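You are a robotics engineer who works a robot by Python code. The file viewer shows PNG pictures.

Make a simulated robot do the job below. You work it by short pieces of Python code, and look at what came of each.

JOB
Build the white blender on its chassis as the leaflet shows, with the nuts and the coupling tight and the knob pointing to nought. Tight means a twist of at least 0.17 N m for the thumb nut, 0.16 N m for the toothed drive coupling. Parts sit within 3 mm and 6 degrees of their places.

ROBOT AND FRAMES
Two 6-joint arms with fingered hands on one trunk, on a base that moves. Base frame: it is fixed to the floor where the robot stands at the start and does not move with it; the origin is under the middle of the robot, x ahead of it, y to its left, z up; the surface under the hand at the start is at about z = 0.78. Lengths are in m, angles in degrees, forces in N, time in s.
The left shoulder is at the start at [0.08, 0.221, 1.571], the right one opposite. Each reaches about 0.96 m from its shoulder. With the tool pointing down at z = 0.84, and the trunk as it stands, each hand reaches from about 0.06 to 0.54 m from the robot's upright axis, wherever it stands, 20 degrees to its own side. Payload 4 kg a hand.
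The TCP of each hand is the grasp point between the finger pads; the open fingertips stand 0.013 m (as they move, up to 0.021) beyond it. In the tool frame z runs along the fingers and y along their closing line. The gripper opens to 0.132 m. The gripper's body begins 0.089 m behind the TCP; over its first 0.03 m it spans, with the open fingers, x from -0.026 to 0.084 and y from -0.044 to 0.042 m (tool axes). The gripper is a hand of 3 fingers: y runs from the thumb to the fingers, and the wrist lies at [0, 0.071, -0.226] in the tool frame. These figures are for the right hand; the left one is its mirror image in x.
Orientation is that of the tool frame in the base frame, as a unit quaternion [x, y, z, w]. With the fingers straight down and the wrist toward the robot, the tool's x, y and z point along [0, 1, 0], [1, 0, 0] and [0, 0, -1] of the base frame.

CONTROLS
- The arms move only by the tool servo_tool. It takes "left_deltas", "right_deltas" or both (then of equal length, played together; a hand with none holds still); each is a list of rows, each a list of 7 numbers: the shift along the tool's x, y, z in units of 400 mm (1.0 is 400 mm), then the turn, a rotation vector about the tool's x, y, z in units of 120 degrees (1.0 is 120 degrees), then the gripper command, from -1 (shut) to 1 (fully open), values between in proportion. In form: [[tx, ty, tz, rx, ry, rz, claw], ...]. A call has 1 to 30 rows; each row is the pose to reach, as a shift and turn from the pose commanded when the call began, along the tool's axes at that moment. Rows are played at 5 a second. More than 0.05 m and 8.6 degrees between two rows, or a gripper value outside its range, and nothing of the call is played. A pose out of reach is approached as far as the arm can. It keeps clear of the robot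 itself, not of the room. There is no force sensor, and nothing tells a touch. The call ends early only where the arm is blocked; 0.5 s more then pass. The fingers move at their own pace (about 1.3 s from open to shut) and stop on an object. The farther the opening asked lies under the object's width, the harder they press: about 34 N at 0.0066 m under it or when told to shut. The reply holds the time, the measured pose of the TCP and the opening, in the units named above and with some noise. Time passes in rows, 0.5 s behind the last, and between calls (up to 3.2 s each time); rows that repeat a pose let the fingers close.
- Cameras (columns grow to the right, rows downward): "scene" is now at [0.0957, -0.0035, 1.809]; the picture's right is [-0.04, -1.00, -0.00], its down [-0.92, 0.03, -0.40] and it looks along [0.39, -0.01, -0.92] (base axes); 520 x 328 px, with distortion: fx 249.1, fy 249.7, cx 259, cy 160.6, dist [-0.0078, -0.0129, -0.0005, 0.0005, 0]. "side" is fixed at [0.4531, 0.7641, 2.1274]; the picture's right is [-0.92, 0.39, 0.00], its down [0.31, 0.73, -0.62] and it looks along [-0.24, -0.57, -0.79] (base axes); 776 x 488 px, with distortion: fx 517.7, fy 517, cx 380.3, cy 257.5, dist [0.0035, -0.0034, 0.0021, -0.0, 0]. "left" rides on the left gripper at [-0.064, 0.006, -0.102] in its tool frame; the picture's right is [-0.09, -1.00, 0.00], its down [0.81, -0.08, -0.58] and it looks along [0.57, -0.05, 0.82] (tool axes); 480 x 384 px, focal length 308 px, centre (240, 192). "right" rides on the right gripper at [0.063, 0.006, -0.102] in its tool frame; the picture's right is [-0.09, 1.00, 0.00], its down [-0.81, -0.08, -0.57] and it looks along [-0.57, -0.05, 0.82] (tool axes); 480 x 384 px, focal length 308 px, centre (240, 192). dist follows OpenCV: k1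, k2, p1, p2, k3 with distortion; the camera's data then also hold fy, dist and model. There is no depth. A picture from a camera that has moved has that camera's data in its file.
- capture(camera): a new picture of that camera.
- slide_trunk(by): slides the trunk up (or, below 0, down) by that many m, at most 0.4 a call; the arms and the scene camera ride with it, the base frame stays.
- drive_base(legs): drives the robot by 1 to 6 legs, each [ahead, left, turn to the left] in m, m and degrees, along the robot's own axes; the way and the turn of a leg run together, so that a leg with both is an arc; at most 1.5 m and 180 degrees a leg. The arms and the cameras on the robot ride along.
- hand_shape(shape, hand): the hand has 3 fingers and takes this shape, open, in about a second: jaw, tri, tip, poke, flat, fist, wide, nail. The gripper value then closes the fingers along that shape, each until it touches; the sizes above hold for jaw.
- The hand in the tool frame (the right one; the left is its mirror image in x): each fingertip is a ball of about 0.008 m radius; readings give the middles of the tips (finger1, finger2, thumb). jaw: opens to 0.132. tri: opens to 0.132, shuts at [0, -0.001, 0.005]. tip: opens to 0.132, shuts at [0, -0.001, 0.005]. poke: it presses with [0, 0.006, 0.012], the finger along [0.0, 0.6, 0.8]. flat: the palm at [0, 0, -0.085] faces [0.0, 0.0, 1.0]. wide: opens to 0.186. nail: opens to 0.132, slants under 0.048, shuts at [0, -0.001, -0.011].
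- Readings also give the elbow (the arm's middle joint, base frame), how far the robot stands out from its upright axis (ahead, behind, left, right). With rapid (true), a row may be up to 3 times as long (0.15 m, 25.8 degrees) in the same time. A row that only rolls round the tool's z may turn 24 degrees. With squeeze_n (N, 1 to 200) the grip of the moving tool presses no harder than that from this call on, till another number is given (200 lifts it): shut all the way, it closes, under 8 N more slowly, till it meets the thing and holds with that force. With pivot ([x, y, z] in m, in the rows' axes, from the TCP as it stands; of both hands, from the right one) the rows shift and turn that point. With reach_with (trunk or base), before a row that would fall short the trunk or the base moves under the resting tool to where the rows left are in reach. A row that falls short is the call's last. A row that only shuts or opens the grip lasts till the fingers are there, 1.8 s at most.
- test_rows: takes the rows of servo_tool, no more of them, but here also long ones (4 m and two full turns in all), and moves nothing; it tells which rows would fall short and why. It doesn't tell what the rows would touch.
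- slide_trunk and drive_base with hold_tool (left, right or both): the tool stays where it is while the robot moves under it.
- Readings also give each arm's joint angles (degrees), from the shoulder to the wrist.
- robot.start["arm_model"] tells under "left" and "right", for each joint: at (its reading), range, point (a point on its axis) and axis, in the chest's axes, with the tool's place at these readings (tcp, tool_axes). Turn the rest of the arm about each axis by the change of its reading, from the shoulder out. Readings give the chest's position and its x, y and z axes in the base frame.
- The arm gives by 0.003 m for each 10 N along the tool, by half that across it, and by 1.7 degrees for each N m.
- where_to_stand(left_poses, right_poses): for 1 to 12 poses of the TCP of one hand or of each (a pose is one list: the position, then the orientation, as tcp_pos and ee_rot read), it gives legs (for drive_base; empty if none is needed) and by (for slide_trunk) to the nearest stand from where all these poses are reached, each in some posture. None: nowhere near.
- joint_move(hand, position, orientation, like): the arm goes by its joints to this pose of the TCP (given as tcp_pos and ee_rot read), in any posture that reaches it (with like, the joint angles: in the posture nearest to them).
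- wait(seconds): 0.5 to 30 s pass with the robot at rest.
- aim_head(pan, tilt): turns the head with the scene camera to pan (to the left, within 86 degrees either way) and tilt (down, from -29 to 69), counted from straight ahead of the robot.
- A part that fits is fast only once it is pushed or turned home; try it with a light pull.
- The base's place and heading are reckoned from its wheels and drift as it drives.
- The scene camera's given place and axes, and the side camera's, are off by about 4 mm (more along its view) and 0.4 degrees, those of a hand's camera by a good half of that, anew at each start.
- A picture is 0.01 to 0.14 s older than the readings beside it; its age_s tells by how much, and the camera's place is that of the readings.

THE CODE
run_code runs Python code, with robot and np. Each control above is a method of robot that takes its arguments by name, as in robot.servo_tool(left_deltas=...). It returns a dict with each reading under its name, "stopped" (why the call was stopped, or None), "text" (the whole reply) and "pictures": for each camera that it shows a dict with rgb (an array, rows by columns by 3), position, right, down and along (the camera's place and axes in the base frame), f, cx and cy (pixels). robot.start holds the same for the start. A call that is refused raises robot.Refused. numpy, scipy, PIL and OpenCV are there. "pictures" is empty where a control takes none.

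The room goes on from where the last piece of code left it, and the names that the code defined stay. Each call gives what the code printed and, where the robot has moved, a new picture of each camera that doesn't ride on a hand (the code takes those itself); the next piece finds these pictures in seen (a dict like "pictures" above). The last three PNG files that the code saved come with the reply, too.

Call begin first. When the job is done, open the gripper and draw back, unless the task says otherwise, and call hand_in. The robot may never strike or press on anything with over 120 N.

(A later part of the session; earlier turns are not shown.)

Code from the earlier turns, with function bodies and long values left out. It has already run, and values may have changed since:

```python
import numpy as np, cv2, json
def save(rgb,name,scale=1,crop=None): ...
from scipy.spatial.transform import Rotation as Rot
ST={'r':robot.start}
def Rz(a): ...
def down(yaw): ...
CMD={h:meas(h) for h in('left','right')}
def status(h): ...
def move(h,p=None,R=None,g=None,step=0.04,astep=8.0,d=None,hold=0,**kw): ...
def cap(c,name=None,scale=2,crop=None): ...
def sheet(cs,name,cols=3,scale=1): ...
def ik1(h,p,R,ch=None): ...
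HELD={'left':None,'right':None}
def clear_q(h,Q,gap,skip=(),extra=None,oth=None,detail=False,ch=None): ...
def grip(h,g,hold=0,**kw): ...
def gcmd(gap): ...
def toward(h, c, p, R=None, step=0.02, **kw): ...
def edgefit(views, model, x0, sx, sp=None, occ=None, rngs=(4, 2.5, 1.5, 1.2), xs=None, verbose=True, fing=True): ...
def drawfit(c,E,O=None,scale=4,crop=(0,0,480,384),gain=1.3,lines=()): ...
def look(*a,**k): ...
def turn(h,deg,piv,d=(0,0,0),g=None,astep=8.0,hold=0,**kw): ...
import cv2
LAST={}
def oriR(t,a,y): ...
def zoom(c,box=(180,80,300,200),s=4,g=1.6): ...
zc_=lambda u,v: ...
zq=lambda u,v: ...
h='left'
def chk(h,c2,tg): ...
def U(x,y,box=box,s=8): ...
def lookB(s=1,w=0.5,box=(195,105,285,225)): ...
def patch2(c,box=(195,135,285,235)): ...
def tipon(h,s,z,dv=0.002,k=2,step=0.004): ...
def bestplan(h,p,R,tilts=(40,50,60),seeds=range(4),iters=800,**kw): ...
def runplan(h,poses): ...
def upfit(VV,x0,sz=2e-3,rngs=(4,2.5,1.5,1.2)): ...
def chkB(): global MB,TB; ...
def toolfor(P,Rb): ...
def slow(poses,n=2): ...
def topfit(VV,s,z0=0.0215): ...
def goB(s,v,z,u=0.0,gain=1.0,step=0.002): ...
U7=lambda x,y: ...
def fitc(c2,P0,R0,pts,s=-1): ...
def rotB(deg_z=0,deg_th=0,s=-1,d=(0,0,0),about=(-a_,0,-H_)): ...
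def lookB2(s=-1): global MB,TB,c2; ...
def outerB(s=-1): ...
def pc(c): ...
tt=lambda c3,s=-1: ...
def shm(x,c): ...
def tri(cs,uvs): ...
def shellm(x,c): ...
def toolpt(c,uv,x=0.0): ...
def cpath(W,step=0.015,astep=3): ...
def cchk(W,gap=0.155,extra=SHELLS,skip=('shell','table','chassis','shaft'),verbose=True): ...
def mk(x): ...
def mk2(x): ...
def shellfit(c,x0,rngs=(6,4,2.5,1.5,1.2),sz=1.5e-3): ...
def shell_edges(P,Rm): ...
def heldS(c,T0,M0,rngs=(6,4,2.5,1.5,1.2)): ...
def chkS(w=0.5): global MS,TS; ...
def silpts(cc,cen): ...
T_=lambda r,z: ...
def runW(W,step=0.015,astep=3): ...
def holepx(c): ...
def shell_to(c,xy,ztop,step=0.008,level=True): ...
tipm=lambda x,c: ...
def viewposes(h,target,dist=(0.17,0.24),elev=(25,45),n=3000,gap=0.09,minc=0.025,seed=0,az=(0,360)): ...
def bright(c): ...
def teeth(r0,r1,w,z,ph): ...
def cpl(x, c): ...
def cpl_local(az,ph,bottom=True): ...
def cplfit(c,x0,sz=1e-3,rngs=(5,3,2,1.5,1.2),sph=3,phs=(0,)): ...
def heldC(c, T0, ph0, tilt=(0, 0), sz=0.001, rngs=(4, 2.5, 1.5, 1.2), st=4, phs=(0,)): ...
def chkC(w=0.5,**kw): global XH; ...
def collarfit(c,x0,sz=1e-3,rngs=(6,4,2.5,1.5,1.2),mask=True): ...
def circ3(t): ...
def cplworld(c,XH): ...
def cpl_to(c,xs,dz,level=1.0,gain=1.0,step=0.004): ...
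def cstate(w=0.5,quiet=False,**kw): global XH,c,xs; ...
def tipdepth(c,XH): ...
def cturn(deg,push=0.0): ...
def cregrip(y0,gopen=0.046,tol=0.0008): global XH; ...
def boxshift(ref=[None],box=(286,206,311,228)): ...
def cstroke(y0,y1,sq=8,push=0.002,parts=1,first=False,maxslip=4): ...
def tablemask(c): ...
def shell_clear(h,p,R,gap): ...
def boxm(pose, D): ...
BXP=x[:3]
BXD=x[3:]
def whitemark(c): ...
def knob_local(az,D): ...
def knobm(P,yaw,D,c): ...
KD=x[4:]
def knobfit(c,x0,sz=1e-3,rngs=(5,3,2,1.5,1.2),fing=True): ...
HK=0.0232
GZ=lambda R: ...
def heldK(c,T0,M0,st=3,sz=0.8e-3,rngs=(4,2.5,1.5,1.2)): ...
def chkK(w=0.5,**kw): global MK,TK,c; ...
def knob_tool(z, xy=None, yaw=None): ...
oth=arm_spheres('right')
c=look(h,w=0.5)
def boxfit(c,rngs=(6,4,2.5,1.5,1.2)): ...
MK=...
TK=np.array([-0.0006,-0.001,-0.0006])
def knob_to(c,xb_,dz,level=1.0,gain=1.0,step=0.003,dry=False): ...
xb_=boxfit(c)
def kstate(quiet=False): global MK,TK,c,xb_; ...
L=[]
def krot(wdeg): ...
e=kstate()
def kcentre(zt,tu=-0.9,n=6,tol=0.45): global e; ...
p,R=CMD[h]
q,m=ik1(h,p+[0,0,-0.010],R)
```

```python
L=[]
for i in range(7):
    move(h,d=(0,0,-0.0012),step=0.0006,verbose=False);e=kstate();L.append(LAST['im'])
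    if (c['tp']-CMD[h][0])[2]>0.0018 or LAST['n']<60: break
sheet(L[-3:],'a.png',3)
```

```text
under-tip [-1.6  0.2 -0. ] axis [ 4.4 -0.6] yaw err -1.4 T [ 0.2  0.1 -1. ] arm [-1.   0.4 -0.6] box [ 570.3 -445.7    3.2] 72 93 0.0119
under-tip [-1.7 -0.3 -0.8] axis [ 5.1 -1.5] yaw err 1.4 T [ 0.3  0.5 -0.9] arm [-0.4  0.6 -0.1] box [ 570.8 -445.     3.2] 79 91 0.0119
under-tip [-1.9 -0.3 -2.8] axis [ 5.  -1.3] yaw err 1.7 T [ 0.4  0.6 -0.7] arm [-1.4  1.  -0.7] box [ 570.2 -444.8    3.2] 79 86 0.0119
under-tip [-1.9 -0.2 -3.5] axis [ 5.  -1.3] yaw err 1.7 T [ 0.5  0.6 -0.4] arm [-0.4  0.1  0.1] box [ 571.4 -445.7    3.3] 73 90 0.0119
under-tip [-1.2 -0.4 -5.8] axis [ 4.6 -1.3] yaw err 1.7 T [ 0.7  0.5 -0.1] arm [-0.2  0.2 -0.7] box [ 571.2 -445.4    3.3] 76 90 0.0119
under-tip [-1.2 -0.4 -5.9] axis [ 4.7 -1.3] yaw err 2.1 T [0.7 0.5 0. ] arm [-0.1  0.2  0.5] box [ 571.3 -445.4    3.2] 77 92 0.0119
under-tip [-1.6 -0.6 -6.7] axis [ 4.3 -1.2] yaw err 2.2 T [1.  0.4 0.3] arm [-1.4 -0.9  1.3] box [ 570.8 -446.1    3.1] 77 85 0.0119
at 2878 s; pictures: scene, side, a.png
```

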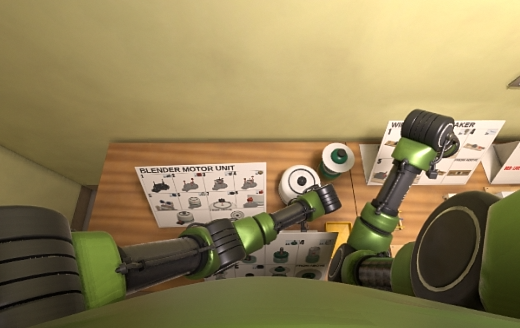

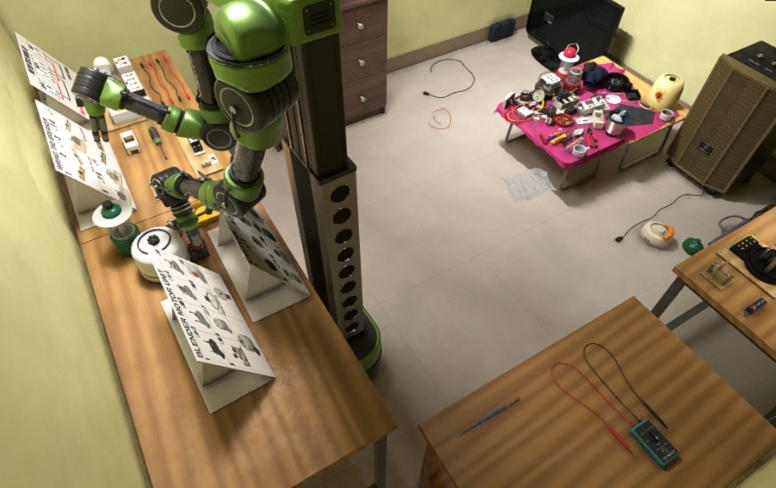

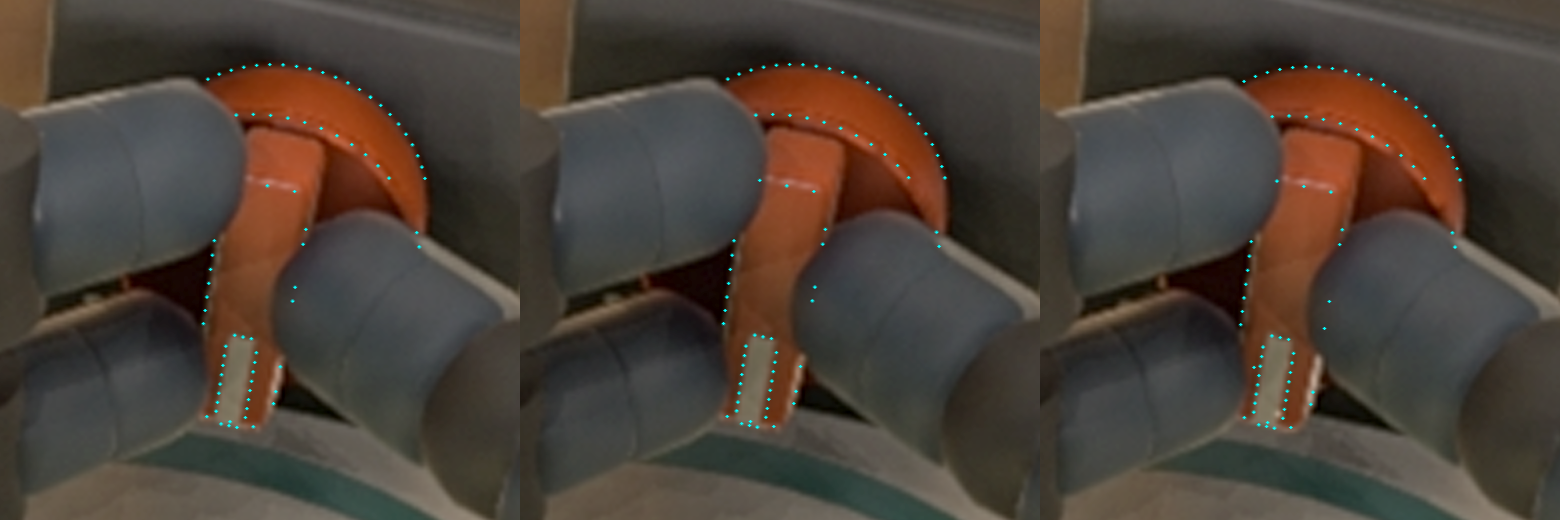

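```python
krot([0,0,-1.8]);e=kstate()
for i in range(2):
    move(h,d=(0,0,-0.0013),step=0.0007,verbose=False);e=kstate()
i1=LAST['im']
move(h,d=(0,0,0.003),step=0.0015,verbose=False)
grip(h,gcmd(0.04),hold=1,squeeze_n=200);HELD[h]=None
move(h,d=(0.002,0,0.012),step=0.004,verbose=False)
c=look(h,w=0.5);TK=c['tR'].T@(np.r_[xb_[:2],0.8125+HK]-c['tp']);MK=c['tR'].T@Rz(3.2);e=kstate();e=kstate()
save(np.hstack([i1,LAST['im'],zoom(c,(175,95,305,225),4,2.0)]),'a.png');save(c['rgb'],'b.png',2)
```

```text
under-tip [-1.1 -0.5 -8.5] axis [ 2.3 -1.3] yaw err 1.0 T [0.7 0.3 0.8] arm [-2.1 -0.8 -0. ] box [ 570.1 -446.1    3.3] 77 75 0.0108
under-tip [-0.4 -0.5 -8.8] axis [ 2.2 -1.5] yaw err 0.7 T [0.5 0.3 0.9] arm [-1.  -0.5  1. ] box [ 570.3 -445.9    3.3] 75 89 0.01
under-tip [-0.8 -0.4 -9. ] axis [ 1.8 -0.7] yaw err 0.7 T [ 0.4 -0.1  0.8] arm [-1.1 -0.5  2.1] box [ 570.7 -445.9    3.3] 78 79 0.0103
under-tip [-0.6  0.1 -8.3] axis [-0.1  0.3] yaw err -0.7 T [-1.6 -2.1 11.8] arm [-1.7 -0.5 -1. ] box [ 570.4 -446.3    3.3] 127 90 0.0404
under-tip [-0.4  0.1 -8.2] axis [-0.1  0.3] yaw err -0.7 T [-1.6 -2.1 11.8] arm [-1.7 -0.5 -0.9] box [ 570.3 -446.3    3.4] 125 87 0.0404
at 2887 s; pictures: scene, side, a.png, b.png
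```

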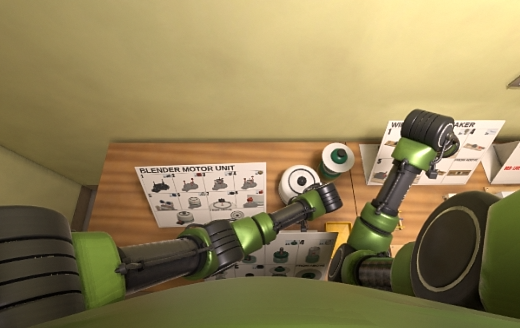

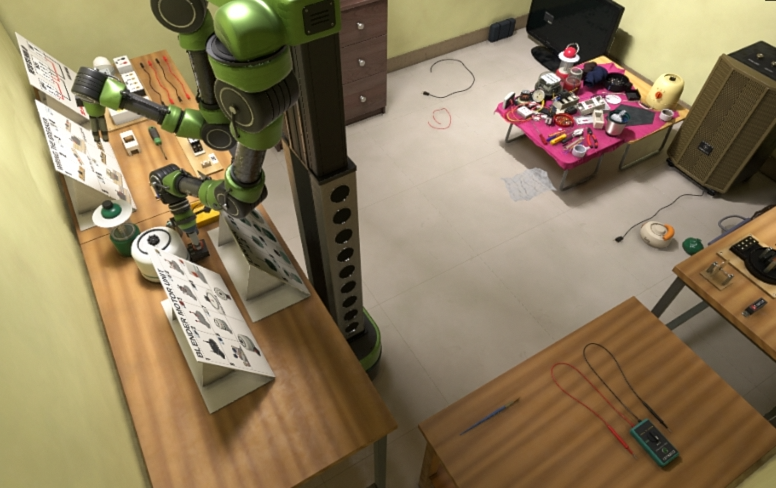

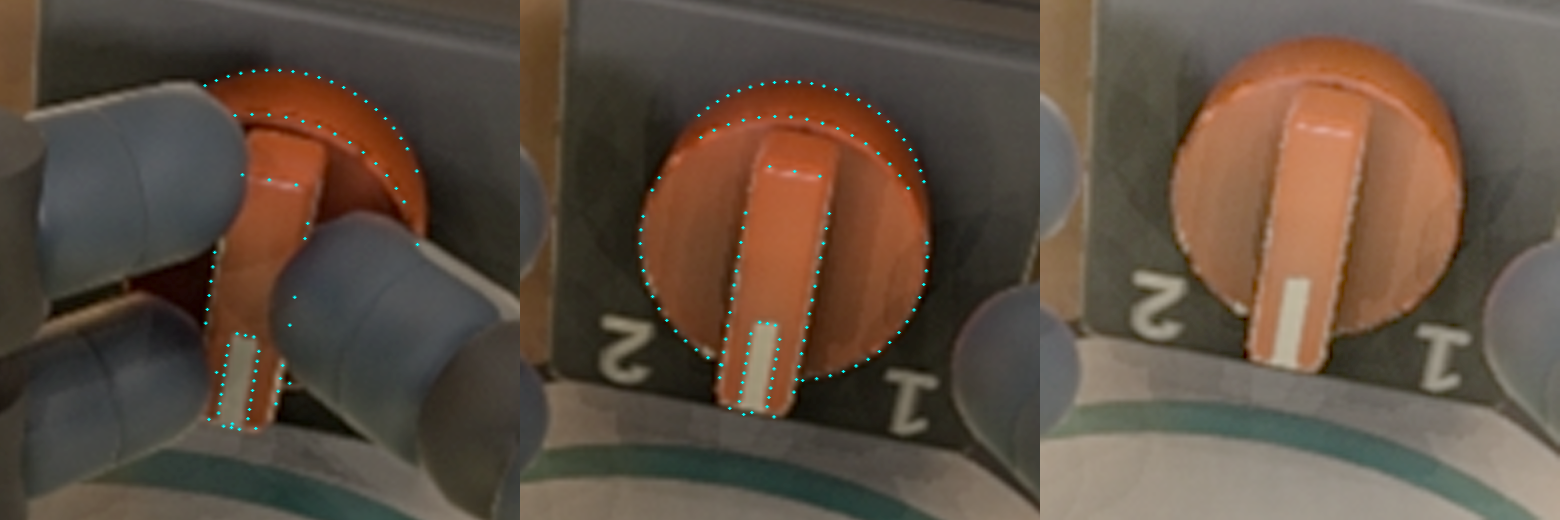

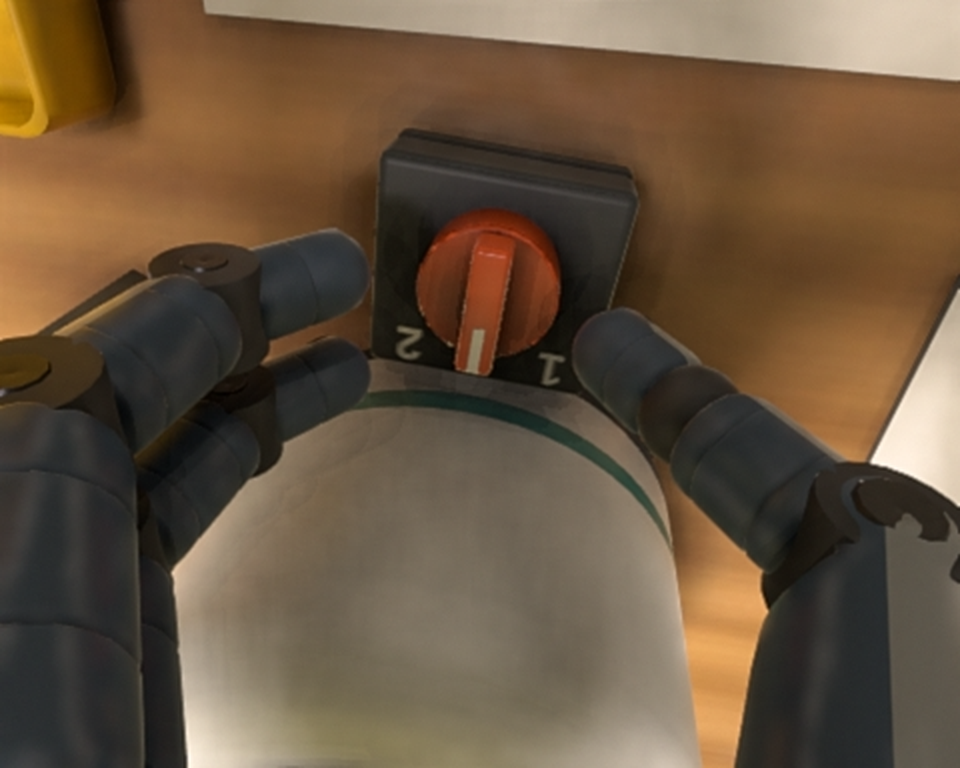

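```python
P=c['tp']+c['tR']@TK;PK=P.copy();MKw=c['tR']@MK
R=oriR(4,xb_[2],xb_[2]-90);grip(h,gcmd(0.026),hold=0)
def reinit():
    global TK,MK
    cc=look(h,w=0);TK=cc['tR'].T@(PK-cc['tp']);MK=cc['tR'].T@MKw
toward(h,c,P+[0,0,0.007],R,step=0.003);reinit();e=kstate();P=c['tp']+c['tR']@TK
toward(h,c,P+[0,0,0.0015],R,step=0.002);reinit();e=kstate()
r=grip(h,gcmd(0.002),hold=5,squeeze_n=2);e=kstate();print([np.round(MK.T@(t-TK)*1000,1).tolist() for t in c['tips']]);L=[LAST['im']]
for i in range(3):
    move(h,d=(0,0,0.0015),step=0.00075,verbose=False)
    c=look(h,w=0.5);o=[]
    for T0 in (TK,TK+[0,0,0.0015]):
        T_,M_=heldK(c,T0,MK,st=1.0,sz=0.5e-3);o.append((LAST['n'],T_,M_))
    n,TK,MK=max(o,key=lambda t:t[0]);e=kstate();L.append(LAST['im'])
sheet(L,'a.png',2)
```

```text
under-tip [-0.6  0.1 -7.9] axis [0.2 0.6] yaw err -2.3 T [-0.4  0.2  7. ] arm [-0.6 -0.7 -0.8] box [ 570.6 -447.     3.2] 124 86 0.025
under-tip [-0.7 -0.1 -7.3] axis [0.2 0.2] yaw err -2.1 T [0.5 0.2 2.1] arm [-0.7  0.1  0.5] box [ 570.9 -445.9    3.3] 112 78 0.025
under-tip [-0.9  0.  -6.9] axis [ 0.2 -0.9] yaw err -0.9 T [0.3 0.8 1.9] arm [-0.7  0.5  0.7] box [ 571.  -445.9    3.5] 73 88 0.0062
[[-12.1, -9.4, -2.5], [11.8, -11.7, -3.9], [-0.8, 11.8, -1.6]]
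under-tip [-1.3 -0.2 -6.7] axis [ 0.6 -0.7] yaw err 1.9 T [0.9 1.  2.6] arm [-2.1 -0.2  0.2] box [ 570.3 -446.6    3.3] 73 89 0.0056
under-tip [-1.9 -0.3 -5.1] axis [0.6 0.2] yaw err -1.0 T [0.1 1.1 3.1] arm [-1.9  1.   0.7] box [ 570.3 -445.8    3.1] 61 90 0.0054
under-tip [-1.5 -0.2 -5.4] axis [ 0.2 -0.2] yaw err -0.7 T [-0.8  0.4  4.8] arm [ 0.5 -0.5  0.5] box [ 571.4 -446.6    3.4] 74 92 0.0051
at 2899 s; pictures: scene, side, a.png
```

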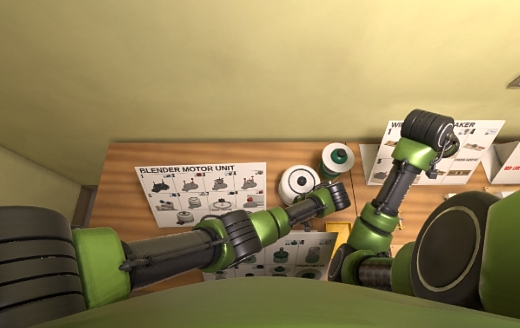

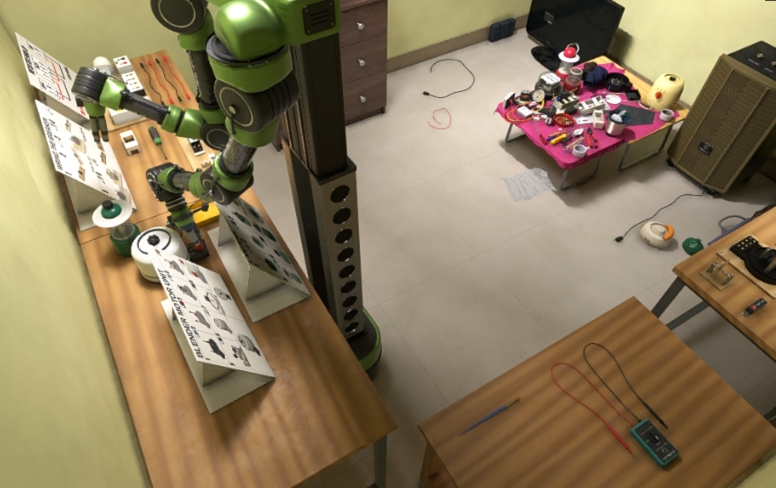

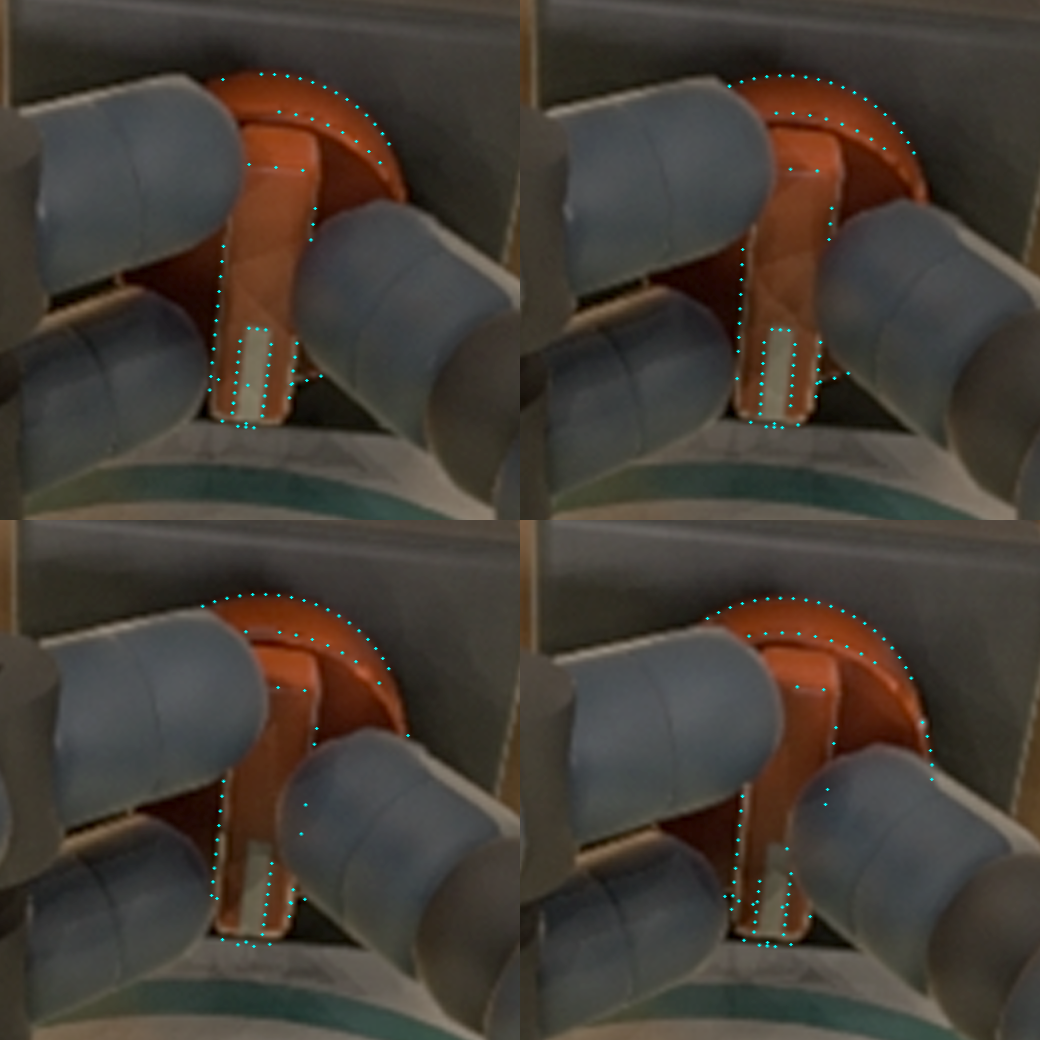

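```python
grip(h,gcmd(0.04),hold=1,squeeze_n=200)
move(h,d=(0.001,0,0.007),step=0.004,verbose=False)
reinit();e=kstate();e=kstate();cK1=c;xK1=xb_.copy();i1=LAST['im']
# a second view, shifted sideways, for a two-view height
p,R=CMD[h];p2=p+Rz(3.2)@[0,-0.03,0.004];q,m=ik1(h,p2,R);cl=clear_q(h,q[None],0.04,('box','table'),None,oth,True);print(m,cl)
if m>4 and cl[0]>0.008:
    move(h,p2,R,step=0.01,verbose=False);reinit();e=kstate();cK2=c
    x,cs,O,sd=edgefit([cK1,cK2],lambda x,c:knobm(x[:3],x[3],KD,c)+boxm(x[4:],BXD)[1:5],np.r_[PK,3.2,xK1],[2e-3,2e-3,3e-3,4,2e-3,2e-3,1],sp=(1,1,0.3,0.05,0.05,0.1),rngs=(4,2.5,1.5,1.2));print(np.round(x,4),'underside over box top %.1f'%((x[2]-HK-0.8118)*1000),'offset',np.round((x[:2]-x[4:6])*1000,1),'yaw',x[3]-x[6])
save(np.hstack([i1,LAST['im']]),'a.png')
```

```text
under-tip [-0.7  0.1 -7.6] axis [ 0.2 -0.2] yaw err -0.4 T [ 0.7  0.3 12.8] arm [-1.5 -0.8 -0.6] box [ 570.5 -447.     3.2] 124 92 0.0403
under-tip [-0.8  0.1 -7. ] axis [-0.  -0.5] yaw err -0.9 T [ 0.4  0.3 12.4] arm [-1.4 -0.9 -0.5] box [ 570.6 -447.1    3.3] 125 94 0.0403
10.030421212271492 (0.027, 'chassis', (0, 20))
under-tip [-1.1  0.2 -7.6] axis [0.9 0.6] yaw err 1.7 T [  0.3 -29.2  16.5] arm [-1.2 -0.4 -1. ] box [ 570.3 -447.6    3. ] 69 116 0.0403
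edges 374 mad px 0.20 dpose [[-0.14, -0.1, -0.02, -0.02, 0.03, 0.0], [0.27, 0.43, -0.22, -0.0, 0.03, -0.0]]
[ 0.5694 -0.4473  0.8374  2.8632  0.5705 -0.4472  3.1463] underside over box top 2.4 offset [-1.1 -0.1] yaw -0.2830452081466799
at 2904 s; pictures: scene, side, a.png
```

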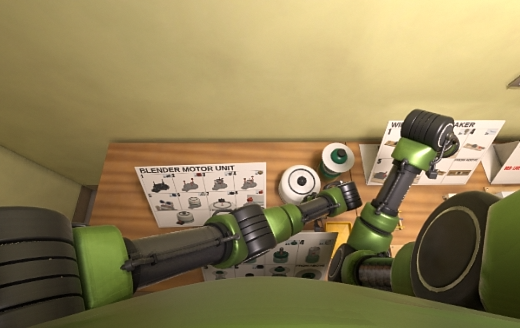

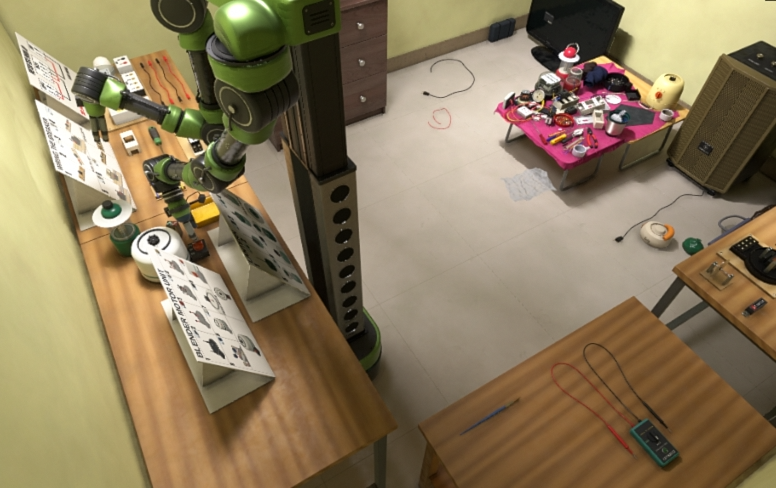

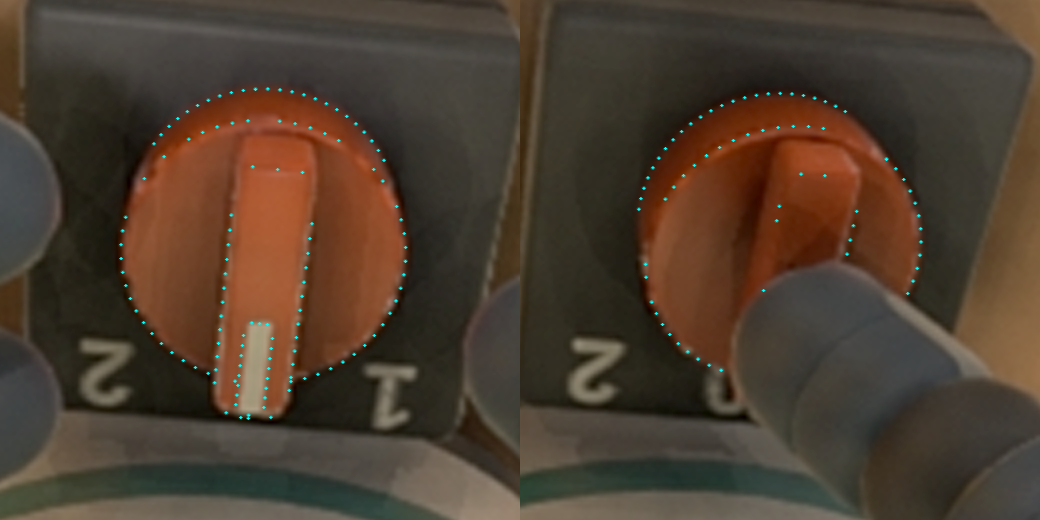

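```python
import inspect
print(status())
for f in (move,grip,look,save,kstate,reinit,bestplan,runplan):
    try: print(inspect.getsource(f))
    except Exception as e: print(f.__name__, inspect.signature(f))
print(PK, xb_, BXP, HK)
```

```text
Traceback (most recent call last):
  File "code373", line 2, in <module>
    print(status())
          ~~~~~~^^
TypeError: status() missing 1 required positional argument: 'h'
at 2904 s; pictures: none, as the robot has not moved
```

```python
import inspect
print(status('left'));print(status('right'))
print(PK, xb_, BXP, HK)
print(CMD)
```

```text
left t=2903.7 p=[ 0.5731 -0.4764  0.8533] yaw=-86.7 err_mm=[-0.2 -0.4 -0.5] rot_err=[-0.   0.4  0.2] gap=0.0403 q=[-67.8, 29.5, 0.0, 38.8, -15.2, -105.7, -28.4]
right t=2903.7 p=[ 0.7284 -0.7303  1.1205] yaw=88.0 err_mm=[1.  3.2 0.5] rot_err=[-0.1  0.1 -0.2] gap=0.0358 q=[27.7, -6.0, 0.0, 130.2, -39.8, -93.3, -116.3]
[ 0.5698 -0.4462  0.8358] [ 0.5703 -0.4476  3.0113] [ 0.5708 -0.4462  3.2574] 0.0232
{'left': (array([ 0.5733, -0.476 ,  0.8538]), array([[ 0.9963,  0.0549, -0.0657],
       [ 0.0552, -0.9985,  0.0024],
       [-0.0655, -0.0061, -0.9978]])), 'right': (array([ 0.7274, -0.7335,  1.12  ]), array([[-0.9721,  0.0321,  0.2324],
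       [ 0.0056,  0.9935, -0.1139],
       [-0.2346, -0.1094, -0.9659]]))}
at 2904 s; pictures: none, as the robot has not moved
```

```python
c=cap('left','l.png',2)
s=cap('scene','s.png',2)
r=robot.wait(seconds=0.5)
print(r['text'])
```

```text
t: 2904.2
left_tcp_pos: [0.5731, -0.4764, 0.8533]
left_ee_rot: [0.999, 0.028, -0.036, -0.002]
left_finger_gap: 0.0403
left_shape: jaw
left_fingertips: [[-0.0122, 0.028, 0.0049], [0.0125, 0.0274, 0.005], [0.0, -0.029, 0.0043]]
left_joint angles: [-67.8, 29.5, 0.0, 38.9, -15.2, -105.7, -28.4]
left_elbow: [0.4336, -0.2845, 1.2396]
right_tcp_pos: [0.7285, -0.7303, 1.1205]
right_ee_rot: [0.011, 0.991, -0.057, 0.117]
right_finger_gap: 0.0358
right_shape: jaw
right_fingertips: [[0.0116, 0.0256, 0.0048], [-0.012, 0.0258, 0.0052], [-0.0002, -0.0275, 0.0042]]
right_joint angles: [27.7, -6.0, 0.0, 130.2, -39.8, -93.3, -116.3]
right_elbow: [0.388, -0.5345, 1.1699]
trunk travel left (down, up): [-0.801, 0.039]
robot x, y, heading: [0.2769, -0.3282, 8.9]
stands out: [0.413, 0.29, 0.315, 0.528]
chest position: [0.279, -0.3312, 1.5481]
chest axes: [[0.9882, 0.1534, -0.0014], [-0.1534, 0.9882, 0.0015], [0.0016, -0.0013, 1.0]]
head pan, tilt: [-2.0, 66.5]
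at 2904 s; pictures: scene, side, l.png, s.png
```

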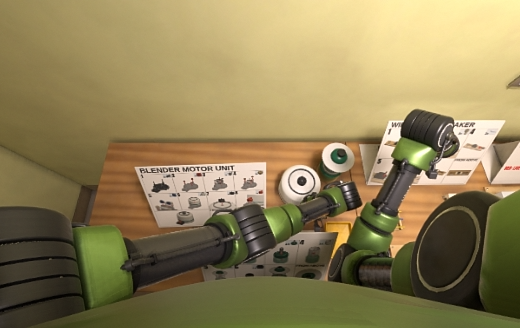

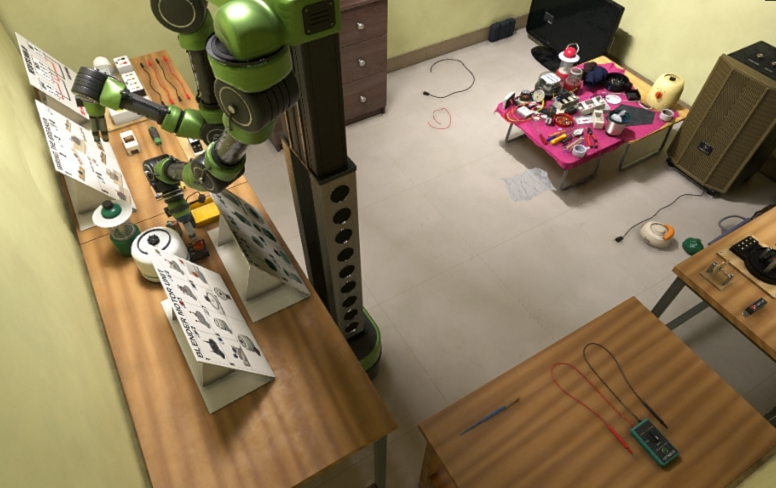

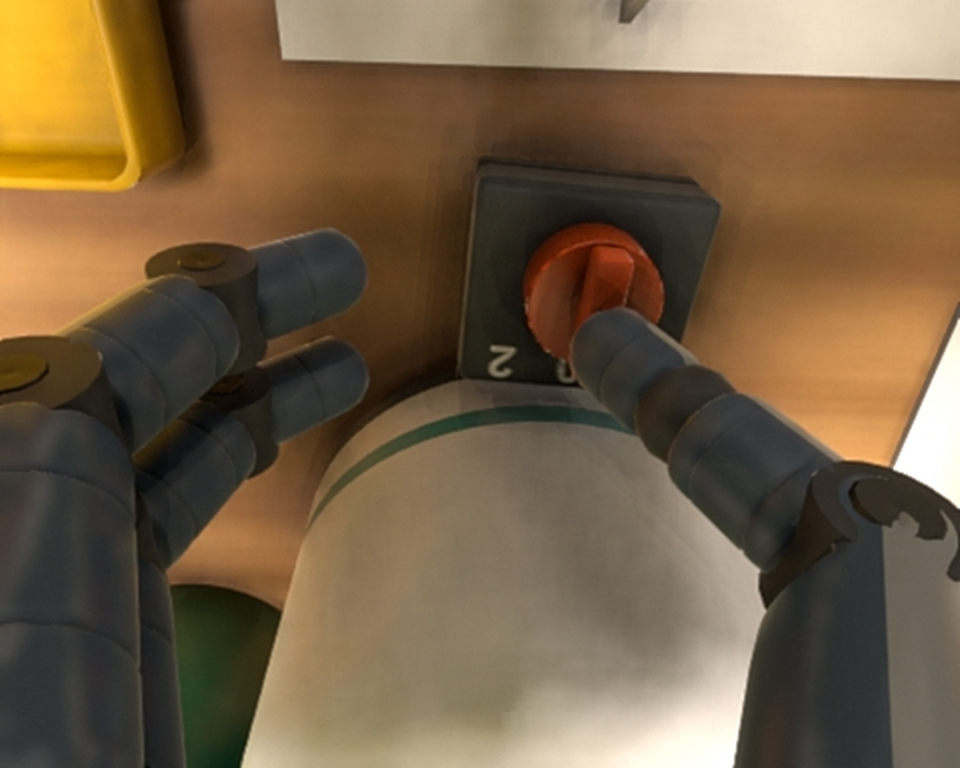

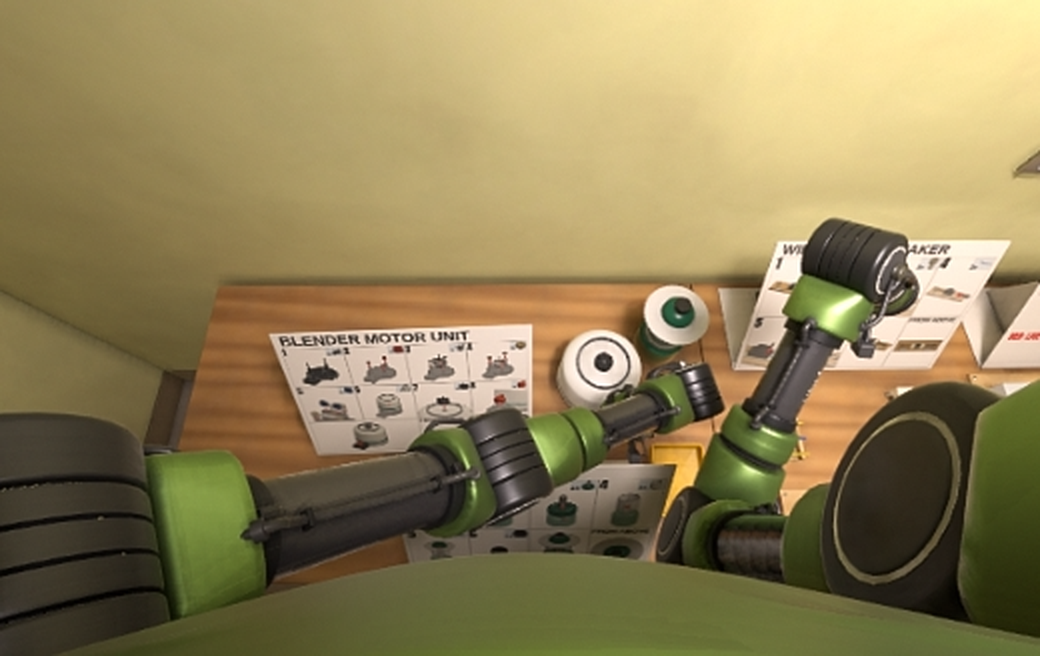

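```python
h='left'
p0,R0=CMD[h][0].copy(),CMD[h][1].copy()
def rd():
    r=robot.wait(seconds=0.5)
    return np.array(r['left_tcp_pos']), np.array(r['left_fingertips'])
for dz in (0.002,0.004,0.006,0.008,0.009):
    move(h,p0+np.array([-0.0008,0.0008,-dz]),R0,step=0.002)
    p,ft=rd()
    print(dz,(p-CMD[h][0])*1000,ft[2])
c=cap('left','l.png',2)
```

```text
left t=2905.0 p=[ 0.573  -0.4762  0.8506] yaw=-86.8 err_mm=[ 0.5 -1.  -1.2] rot_err=[-0.   0.4  0.1] gap=0.0403 q=[-67.8, 29.7, 0.0, 38.2, -15.2, -105.2, -28.3]
0.002 [ 0.5105 -1.1442 -1.3169] [ 0.     -0.029   0.0043]
left t=2905.9 p=[ 0.5722 -0.4755  0.8513] yaw=-86.7 err_mm=[-0.3 -0.3  1.5] rot_err=[-0.   0.4  0.2] gap=0.0403 q=[-67.8, 29.8, 0.0, 37.8, -15.2, -105.0, -28.2]
0.004 [-0.6895 -0.0442 -0.3169] [ 0.     -0.029   0.0043]
left t=2907.0 p=[ 0.5711 -0.4779  0.8468] yaw=-86.8 err_mm=[-1.4 -2.7 -1. ] rot_err=[-0.   0.4  0.1] gap=0.0406 q=[-67.9, 30.6, 0.0, 35.9, -15.1, -104.0, -27.8]
0.006 [-1.2895 -2.5442 -1.1169] [ 0.     -0.029   0.0043]
left t=2908.0 p=[ 0.5712 -0.4779  0.8464] yaw=-86.7 err_mm=[-1.3 -2.7  0.6] rot_err=[-0.   0.2  0.2] gap=0.041 q=[-67.9, 30.9, 0.0, 35.3, -15.1, -103.7, -27.7]
0.008 [-1.2895 -2.8442  1.0831] [ 0.     -0.029   0.0043]
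left t=2909.0 p=[ 0.5711 -0.4777  0.8463] yaw=-86.8 err_mm=[-1.4 -2.5  1.5] rot_err=[0.1 0.1 0.1] gap=0.0402 q=[-68.0, 31.0, 0.0, 35.0, -15.2, -103.7, -27.6]
0.009 [-1.4895 -2.6442  1.4831] [ 0.     -0.029   0.0043]
at 2910 s; pictures: scene, side, l.png
```

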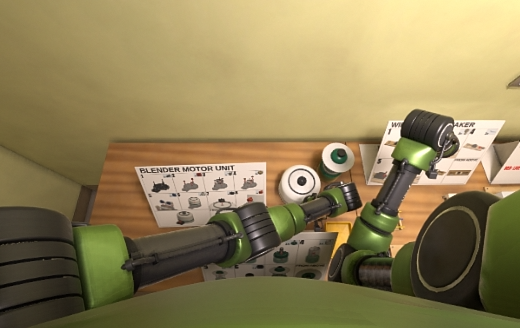

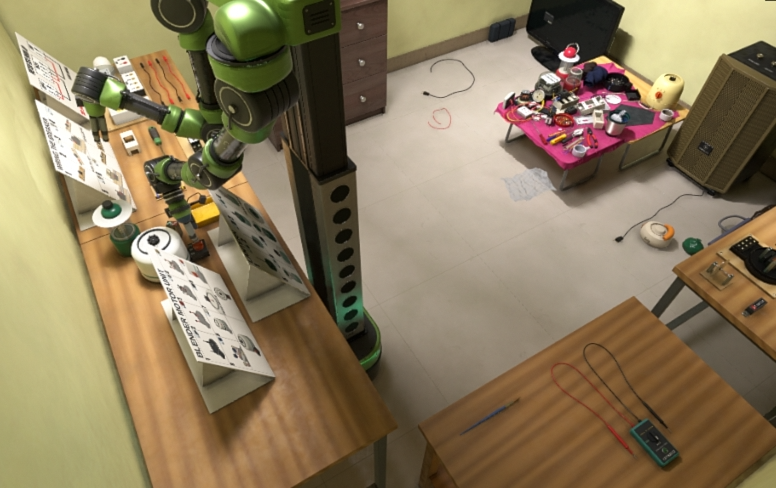

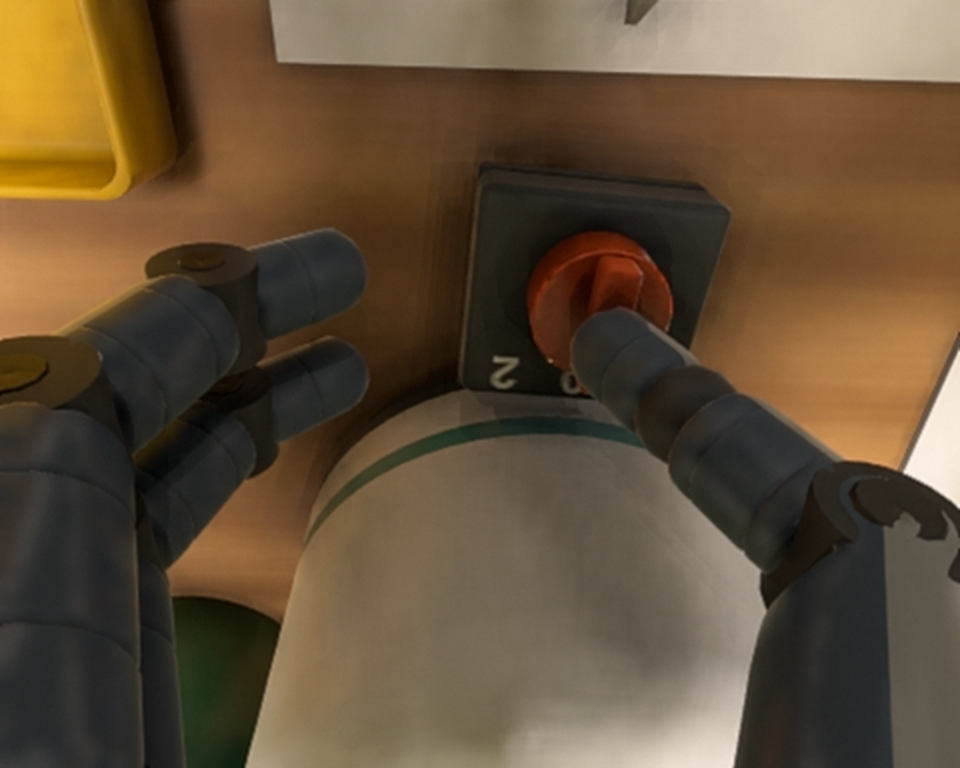

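```python
move(h,p0+np.array([0.0,0.0025,-0.002]),R0,step=0.003)
p,ft=rd(); print(p)
for dz in (0.005,0.007,0.009,0.011,0.012):
    move(h,p0+np.array([0.0,0.0025,-dz]),R0,step=0.002)
    p,ft=rd()
    print(dz,p,(p-CMD[h][0])*1000,ft[2])
c=cap('left','l.png',2)
move(h,p0+np.array([0.0,0.0025,0.002]),R0,step=0.003)
```

```text
left t=2910.5 p=[ 0.573  -0.4733  0.8519] yaw=-86.8 err_mm=[-0.3  0.2  0.1] rot_err=[-0.2  0.2  0.1] gap=0.0408 q=[-67.6, 29.1, 0.0, 39.3, -15.4, -105.7, -28.5]
[ 0.573  -0.4732  0.8518]
left t=2911.9 p=[ 0.5732 -0.4739  0.848 ] yaw=-86.7 err_mm=[-0.1 -0.4 -0.8] rot_err=[-0.2  0.4  0.2] gap=0.0412 q=[-67.7, 29.8, 0.0, 37.4, -15.2, -104.6, -28.2]
0.005 [ 0.5732 -0.4741  0.848 ] [-0.0895 -0.6442 -0.8169] [ 0.     -0.029   0.0043]
left t=2912.9 p=[ 0.5731 -0.4743  0.8472] yaw=-86.7 err_mm=[-0.2 -0.8  0.4] rot_err=[-0.2  0.4  0.2] gap=0.0418 q=[-67.7, 30.1, 0.0, 36.6, -15.2, -104.2, -28.0]
0.007 [ 0.5731 -0.4745  0.8477] [-0.1895 -1.0442  0.8831] [ 0.     -0.029   0.0043]
left t=2913.8 p=[ 0.5731 -0.474   0.8476] yaw=-86.7 err_mm=[-0.2 -0.5  2.8] rot_err=[0.1 0.4 0.2] gap=0.0397 q=[-67.7, 30.2, 0.0, 36.4, -15.3, -104.3, -28.0]
0.009 [ 0.5731 -0.474   0.8475] [-0.1895 -0.5442  2.6831] [ 0.     -0.029   0.0043]
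left t=2915.1 p=[ 0.5724 -0.4747  0.8459] yaw=-86.8 err_mm=[-0.9 -1.2  3.1] rot_err=[0.2 0.1 0. ] gap=0.0427 q=[-67.8, 30.9, 0.0, 34.9, -15.3, -103.7, -27.6]
0.011 [ 0.5733 -0.4749  0.8478] [ 0.0105 -1.4442  4.9831] [ 0.0002 -0.0287  0.0039]
left t=2916.4 p=[ 0.5735 -0.4754  0.8483] yaw=-86.7 err_mm=[ 0.2 -1.9  6.5] rot_err=[0.7 0.2 0.1] gap=0.0399 q=[-67.9, 31.7, 0.0, 33.6, -15.4, -103.5, -27.5]
0.012 [ 0.5716 -0.4739  0.8491] [-1.6895 -0.4442  7.2831] [-0.0005 -0.0287  0.005 ]
left t=2918.3 p=[ 0.5727 -0.4743  0.8567] yaw=-86.8 err_mm=[-0.6 -0.8  0.9] rot_err=[-0.2  0.2  0.1] gap=0.0389 q=[-67.7, 28.4, 0.0, 41.3, -15.4, -107.0, -28.9]
at 2918 s; pictures: scene, side, l.png
```

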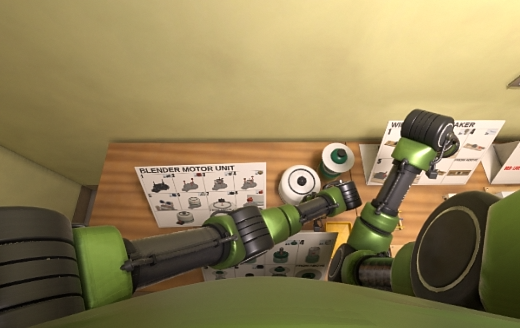

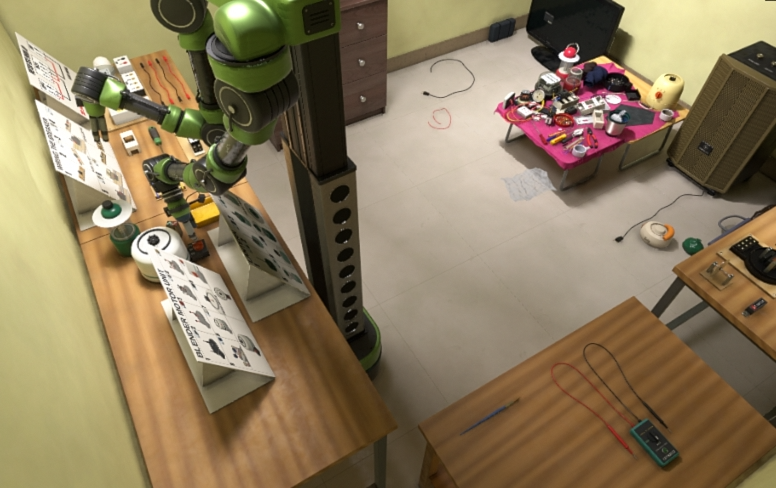

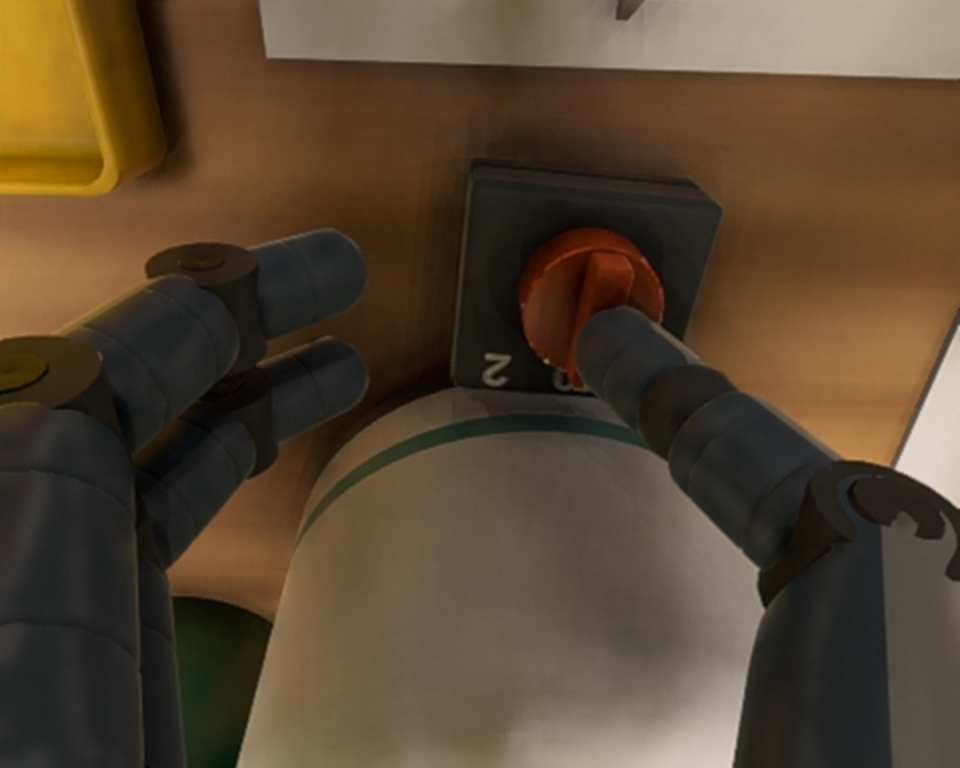

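```python
move(h,np.array([0.573,-0.474,0.862]),R0,step=0.004)
move(h,np.array([0.573,-0.447,0.862]),R0,step=0.01)
robot.wait(seconds=1.0)
reinit(); kstate()
c=cap('left','l.png',2)
```

```text
left t=2919.3 p=[ 0.5717 -0.4741  0.8632] yaw=-86.8 err_mm=[-1.3 -0.1  1.2] rot_err=[-0.2  0.2  0.1] gap=0.0389 q=[-67.7, 27.7, 0.0, 43.6, -15.5, -108.5, -29.3]
left t=2920.4 p=[ 0.5723 -0.4462  0.8622] yaw=-86.8 err_mm=[-0.7  0.8  0.2] rot_err=[-0.2  0.2  0.1] gap=0.0389 q=[-66.1, 22.3, 0.0, 52.3, -16.8, -111.2, -31.8]
under-tip [-0.5  0.1 -7.6] axis [-0.4 -0.3] yaw err -0.7 T [ 0.2 -0.3 25.4] arm [-0.7  0.3 -0.2] box [ 571.3 -446.4    3.4] 121 99 0.0389
at 2922 s; pictures: scene, side, l.png
```

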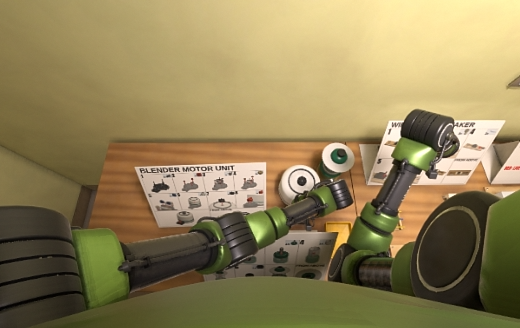

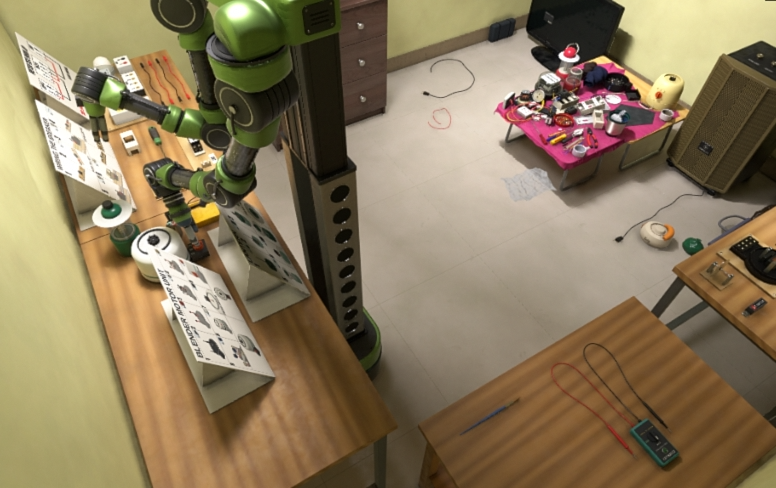

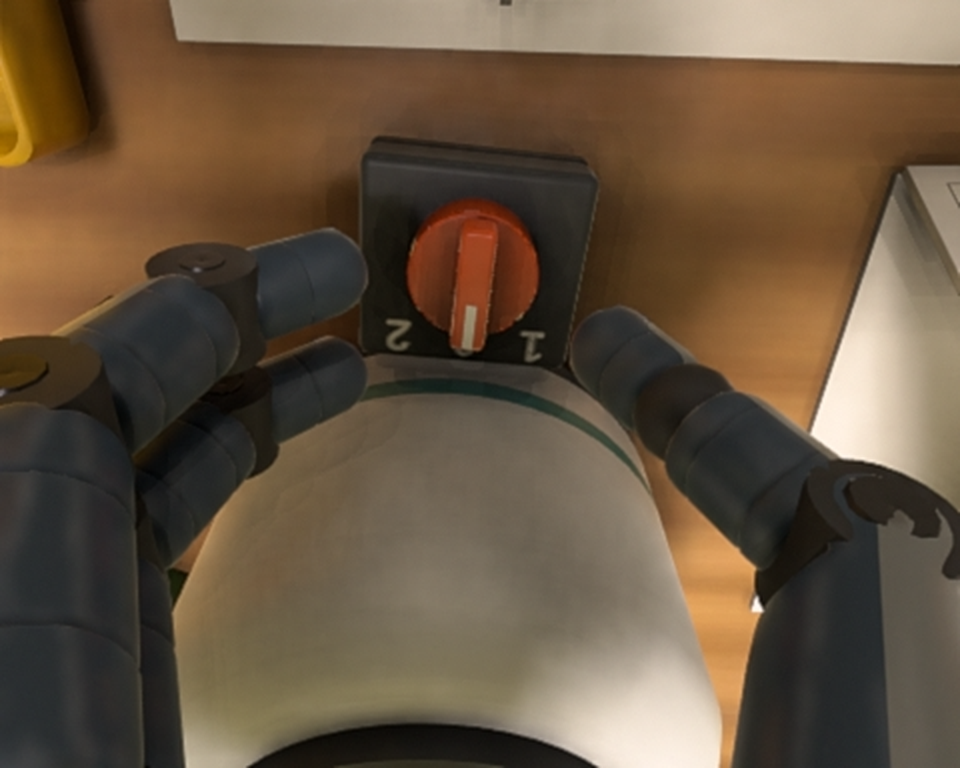

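```python
import time
t0=time.time()
res=bestplan(h,np.array([0.69,-0.44,0.99]),down(220),tilts=(30,45),seeds=range(4),iters=600,minc=0.018,skip=('box',))
print(time.time()-t0)
print(type(res), len(res) if res is not None else None)
try:
    for a in res:
        if isinstance(a,(tuple,list)) and len(a)==2: print(np.round(a[0],4), np.round(a[1][:,2],2), np.round(a[1][:,1],2))
        else: print(type(a), a if np.isscalar(a) else len(a))
except Exception as e: print(e)
```

```text
plan left: 9 rows, clear (0.019, 'fixed', (0, 34)) goal q [-59.  18.   0.  80. -40. -97. -95.] max tilt 12
5.173554420471191
<class 'list'> 9
<class 'tuple'> 3
<class 'tuple'> 3
<class 'tuple'> 3
<class 'tuple'> 3
<class 'tuple'> 3
<class 'tuple'> 3
<class 'tuple'> 3
<class 'tuple'> 3
<class 'tuple'> 3
at 2922 s; pictures: none, as the robot has not moved
```

```python
for a in res: print([np.round(x,3).tolist() if np.ndim(x)<2 else np.round(x[:,2],2).tolist() for x in a])
runplan(h,slow(res))
print(status(h))
c=cap('left','l.png',2)
```

```text
[[0.575, -0.447, 0.872], [-0.11, -0.02, -0.99], -0.394]
[[0.578, -0.445, 0.884], [-0.14, -0.02, -0.99], -0.394]
[[0.581, -0.441, 0.896], [-0.17, -0.01, -0.98], -0.394]
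[[0.588, -0.436, 0.911], [-0.19, 0.01, -0.98], -0.394]
[[0.599, -0.431, 0.928], [-0.2, 0.03, -0.98], -0.394]
[[0.617, -0.427, 0.946], [-0.17, 0.05, -0.98], -0.394]
[[0.644, -0.426, 0.967], [-0.12, 0.06, -0.99], -0.394]
[[0.674, -0.434, 0.982], [-0.04, 0.02, -1.0], -0.394]
[[0.69, -0.44, 0.99], [0.0, 0.0, -1.0], -0.394]
left t=2926.5 p=[ 0.6922 -0.439   0.9882] yaw=-140.3 err_mm=[ 2.2  1.  -1.8] rot_err=[-0.   0.  -0.3] gap=0.0389 q=[-59.8, 18.0, 0.0, 80.3, -40.5, -96.8, -94.8]
at 2927 s; pictures: scene, side, l.png
```

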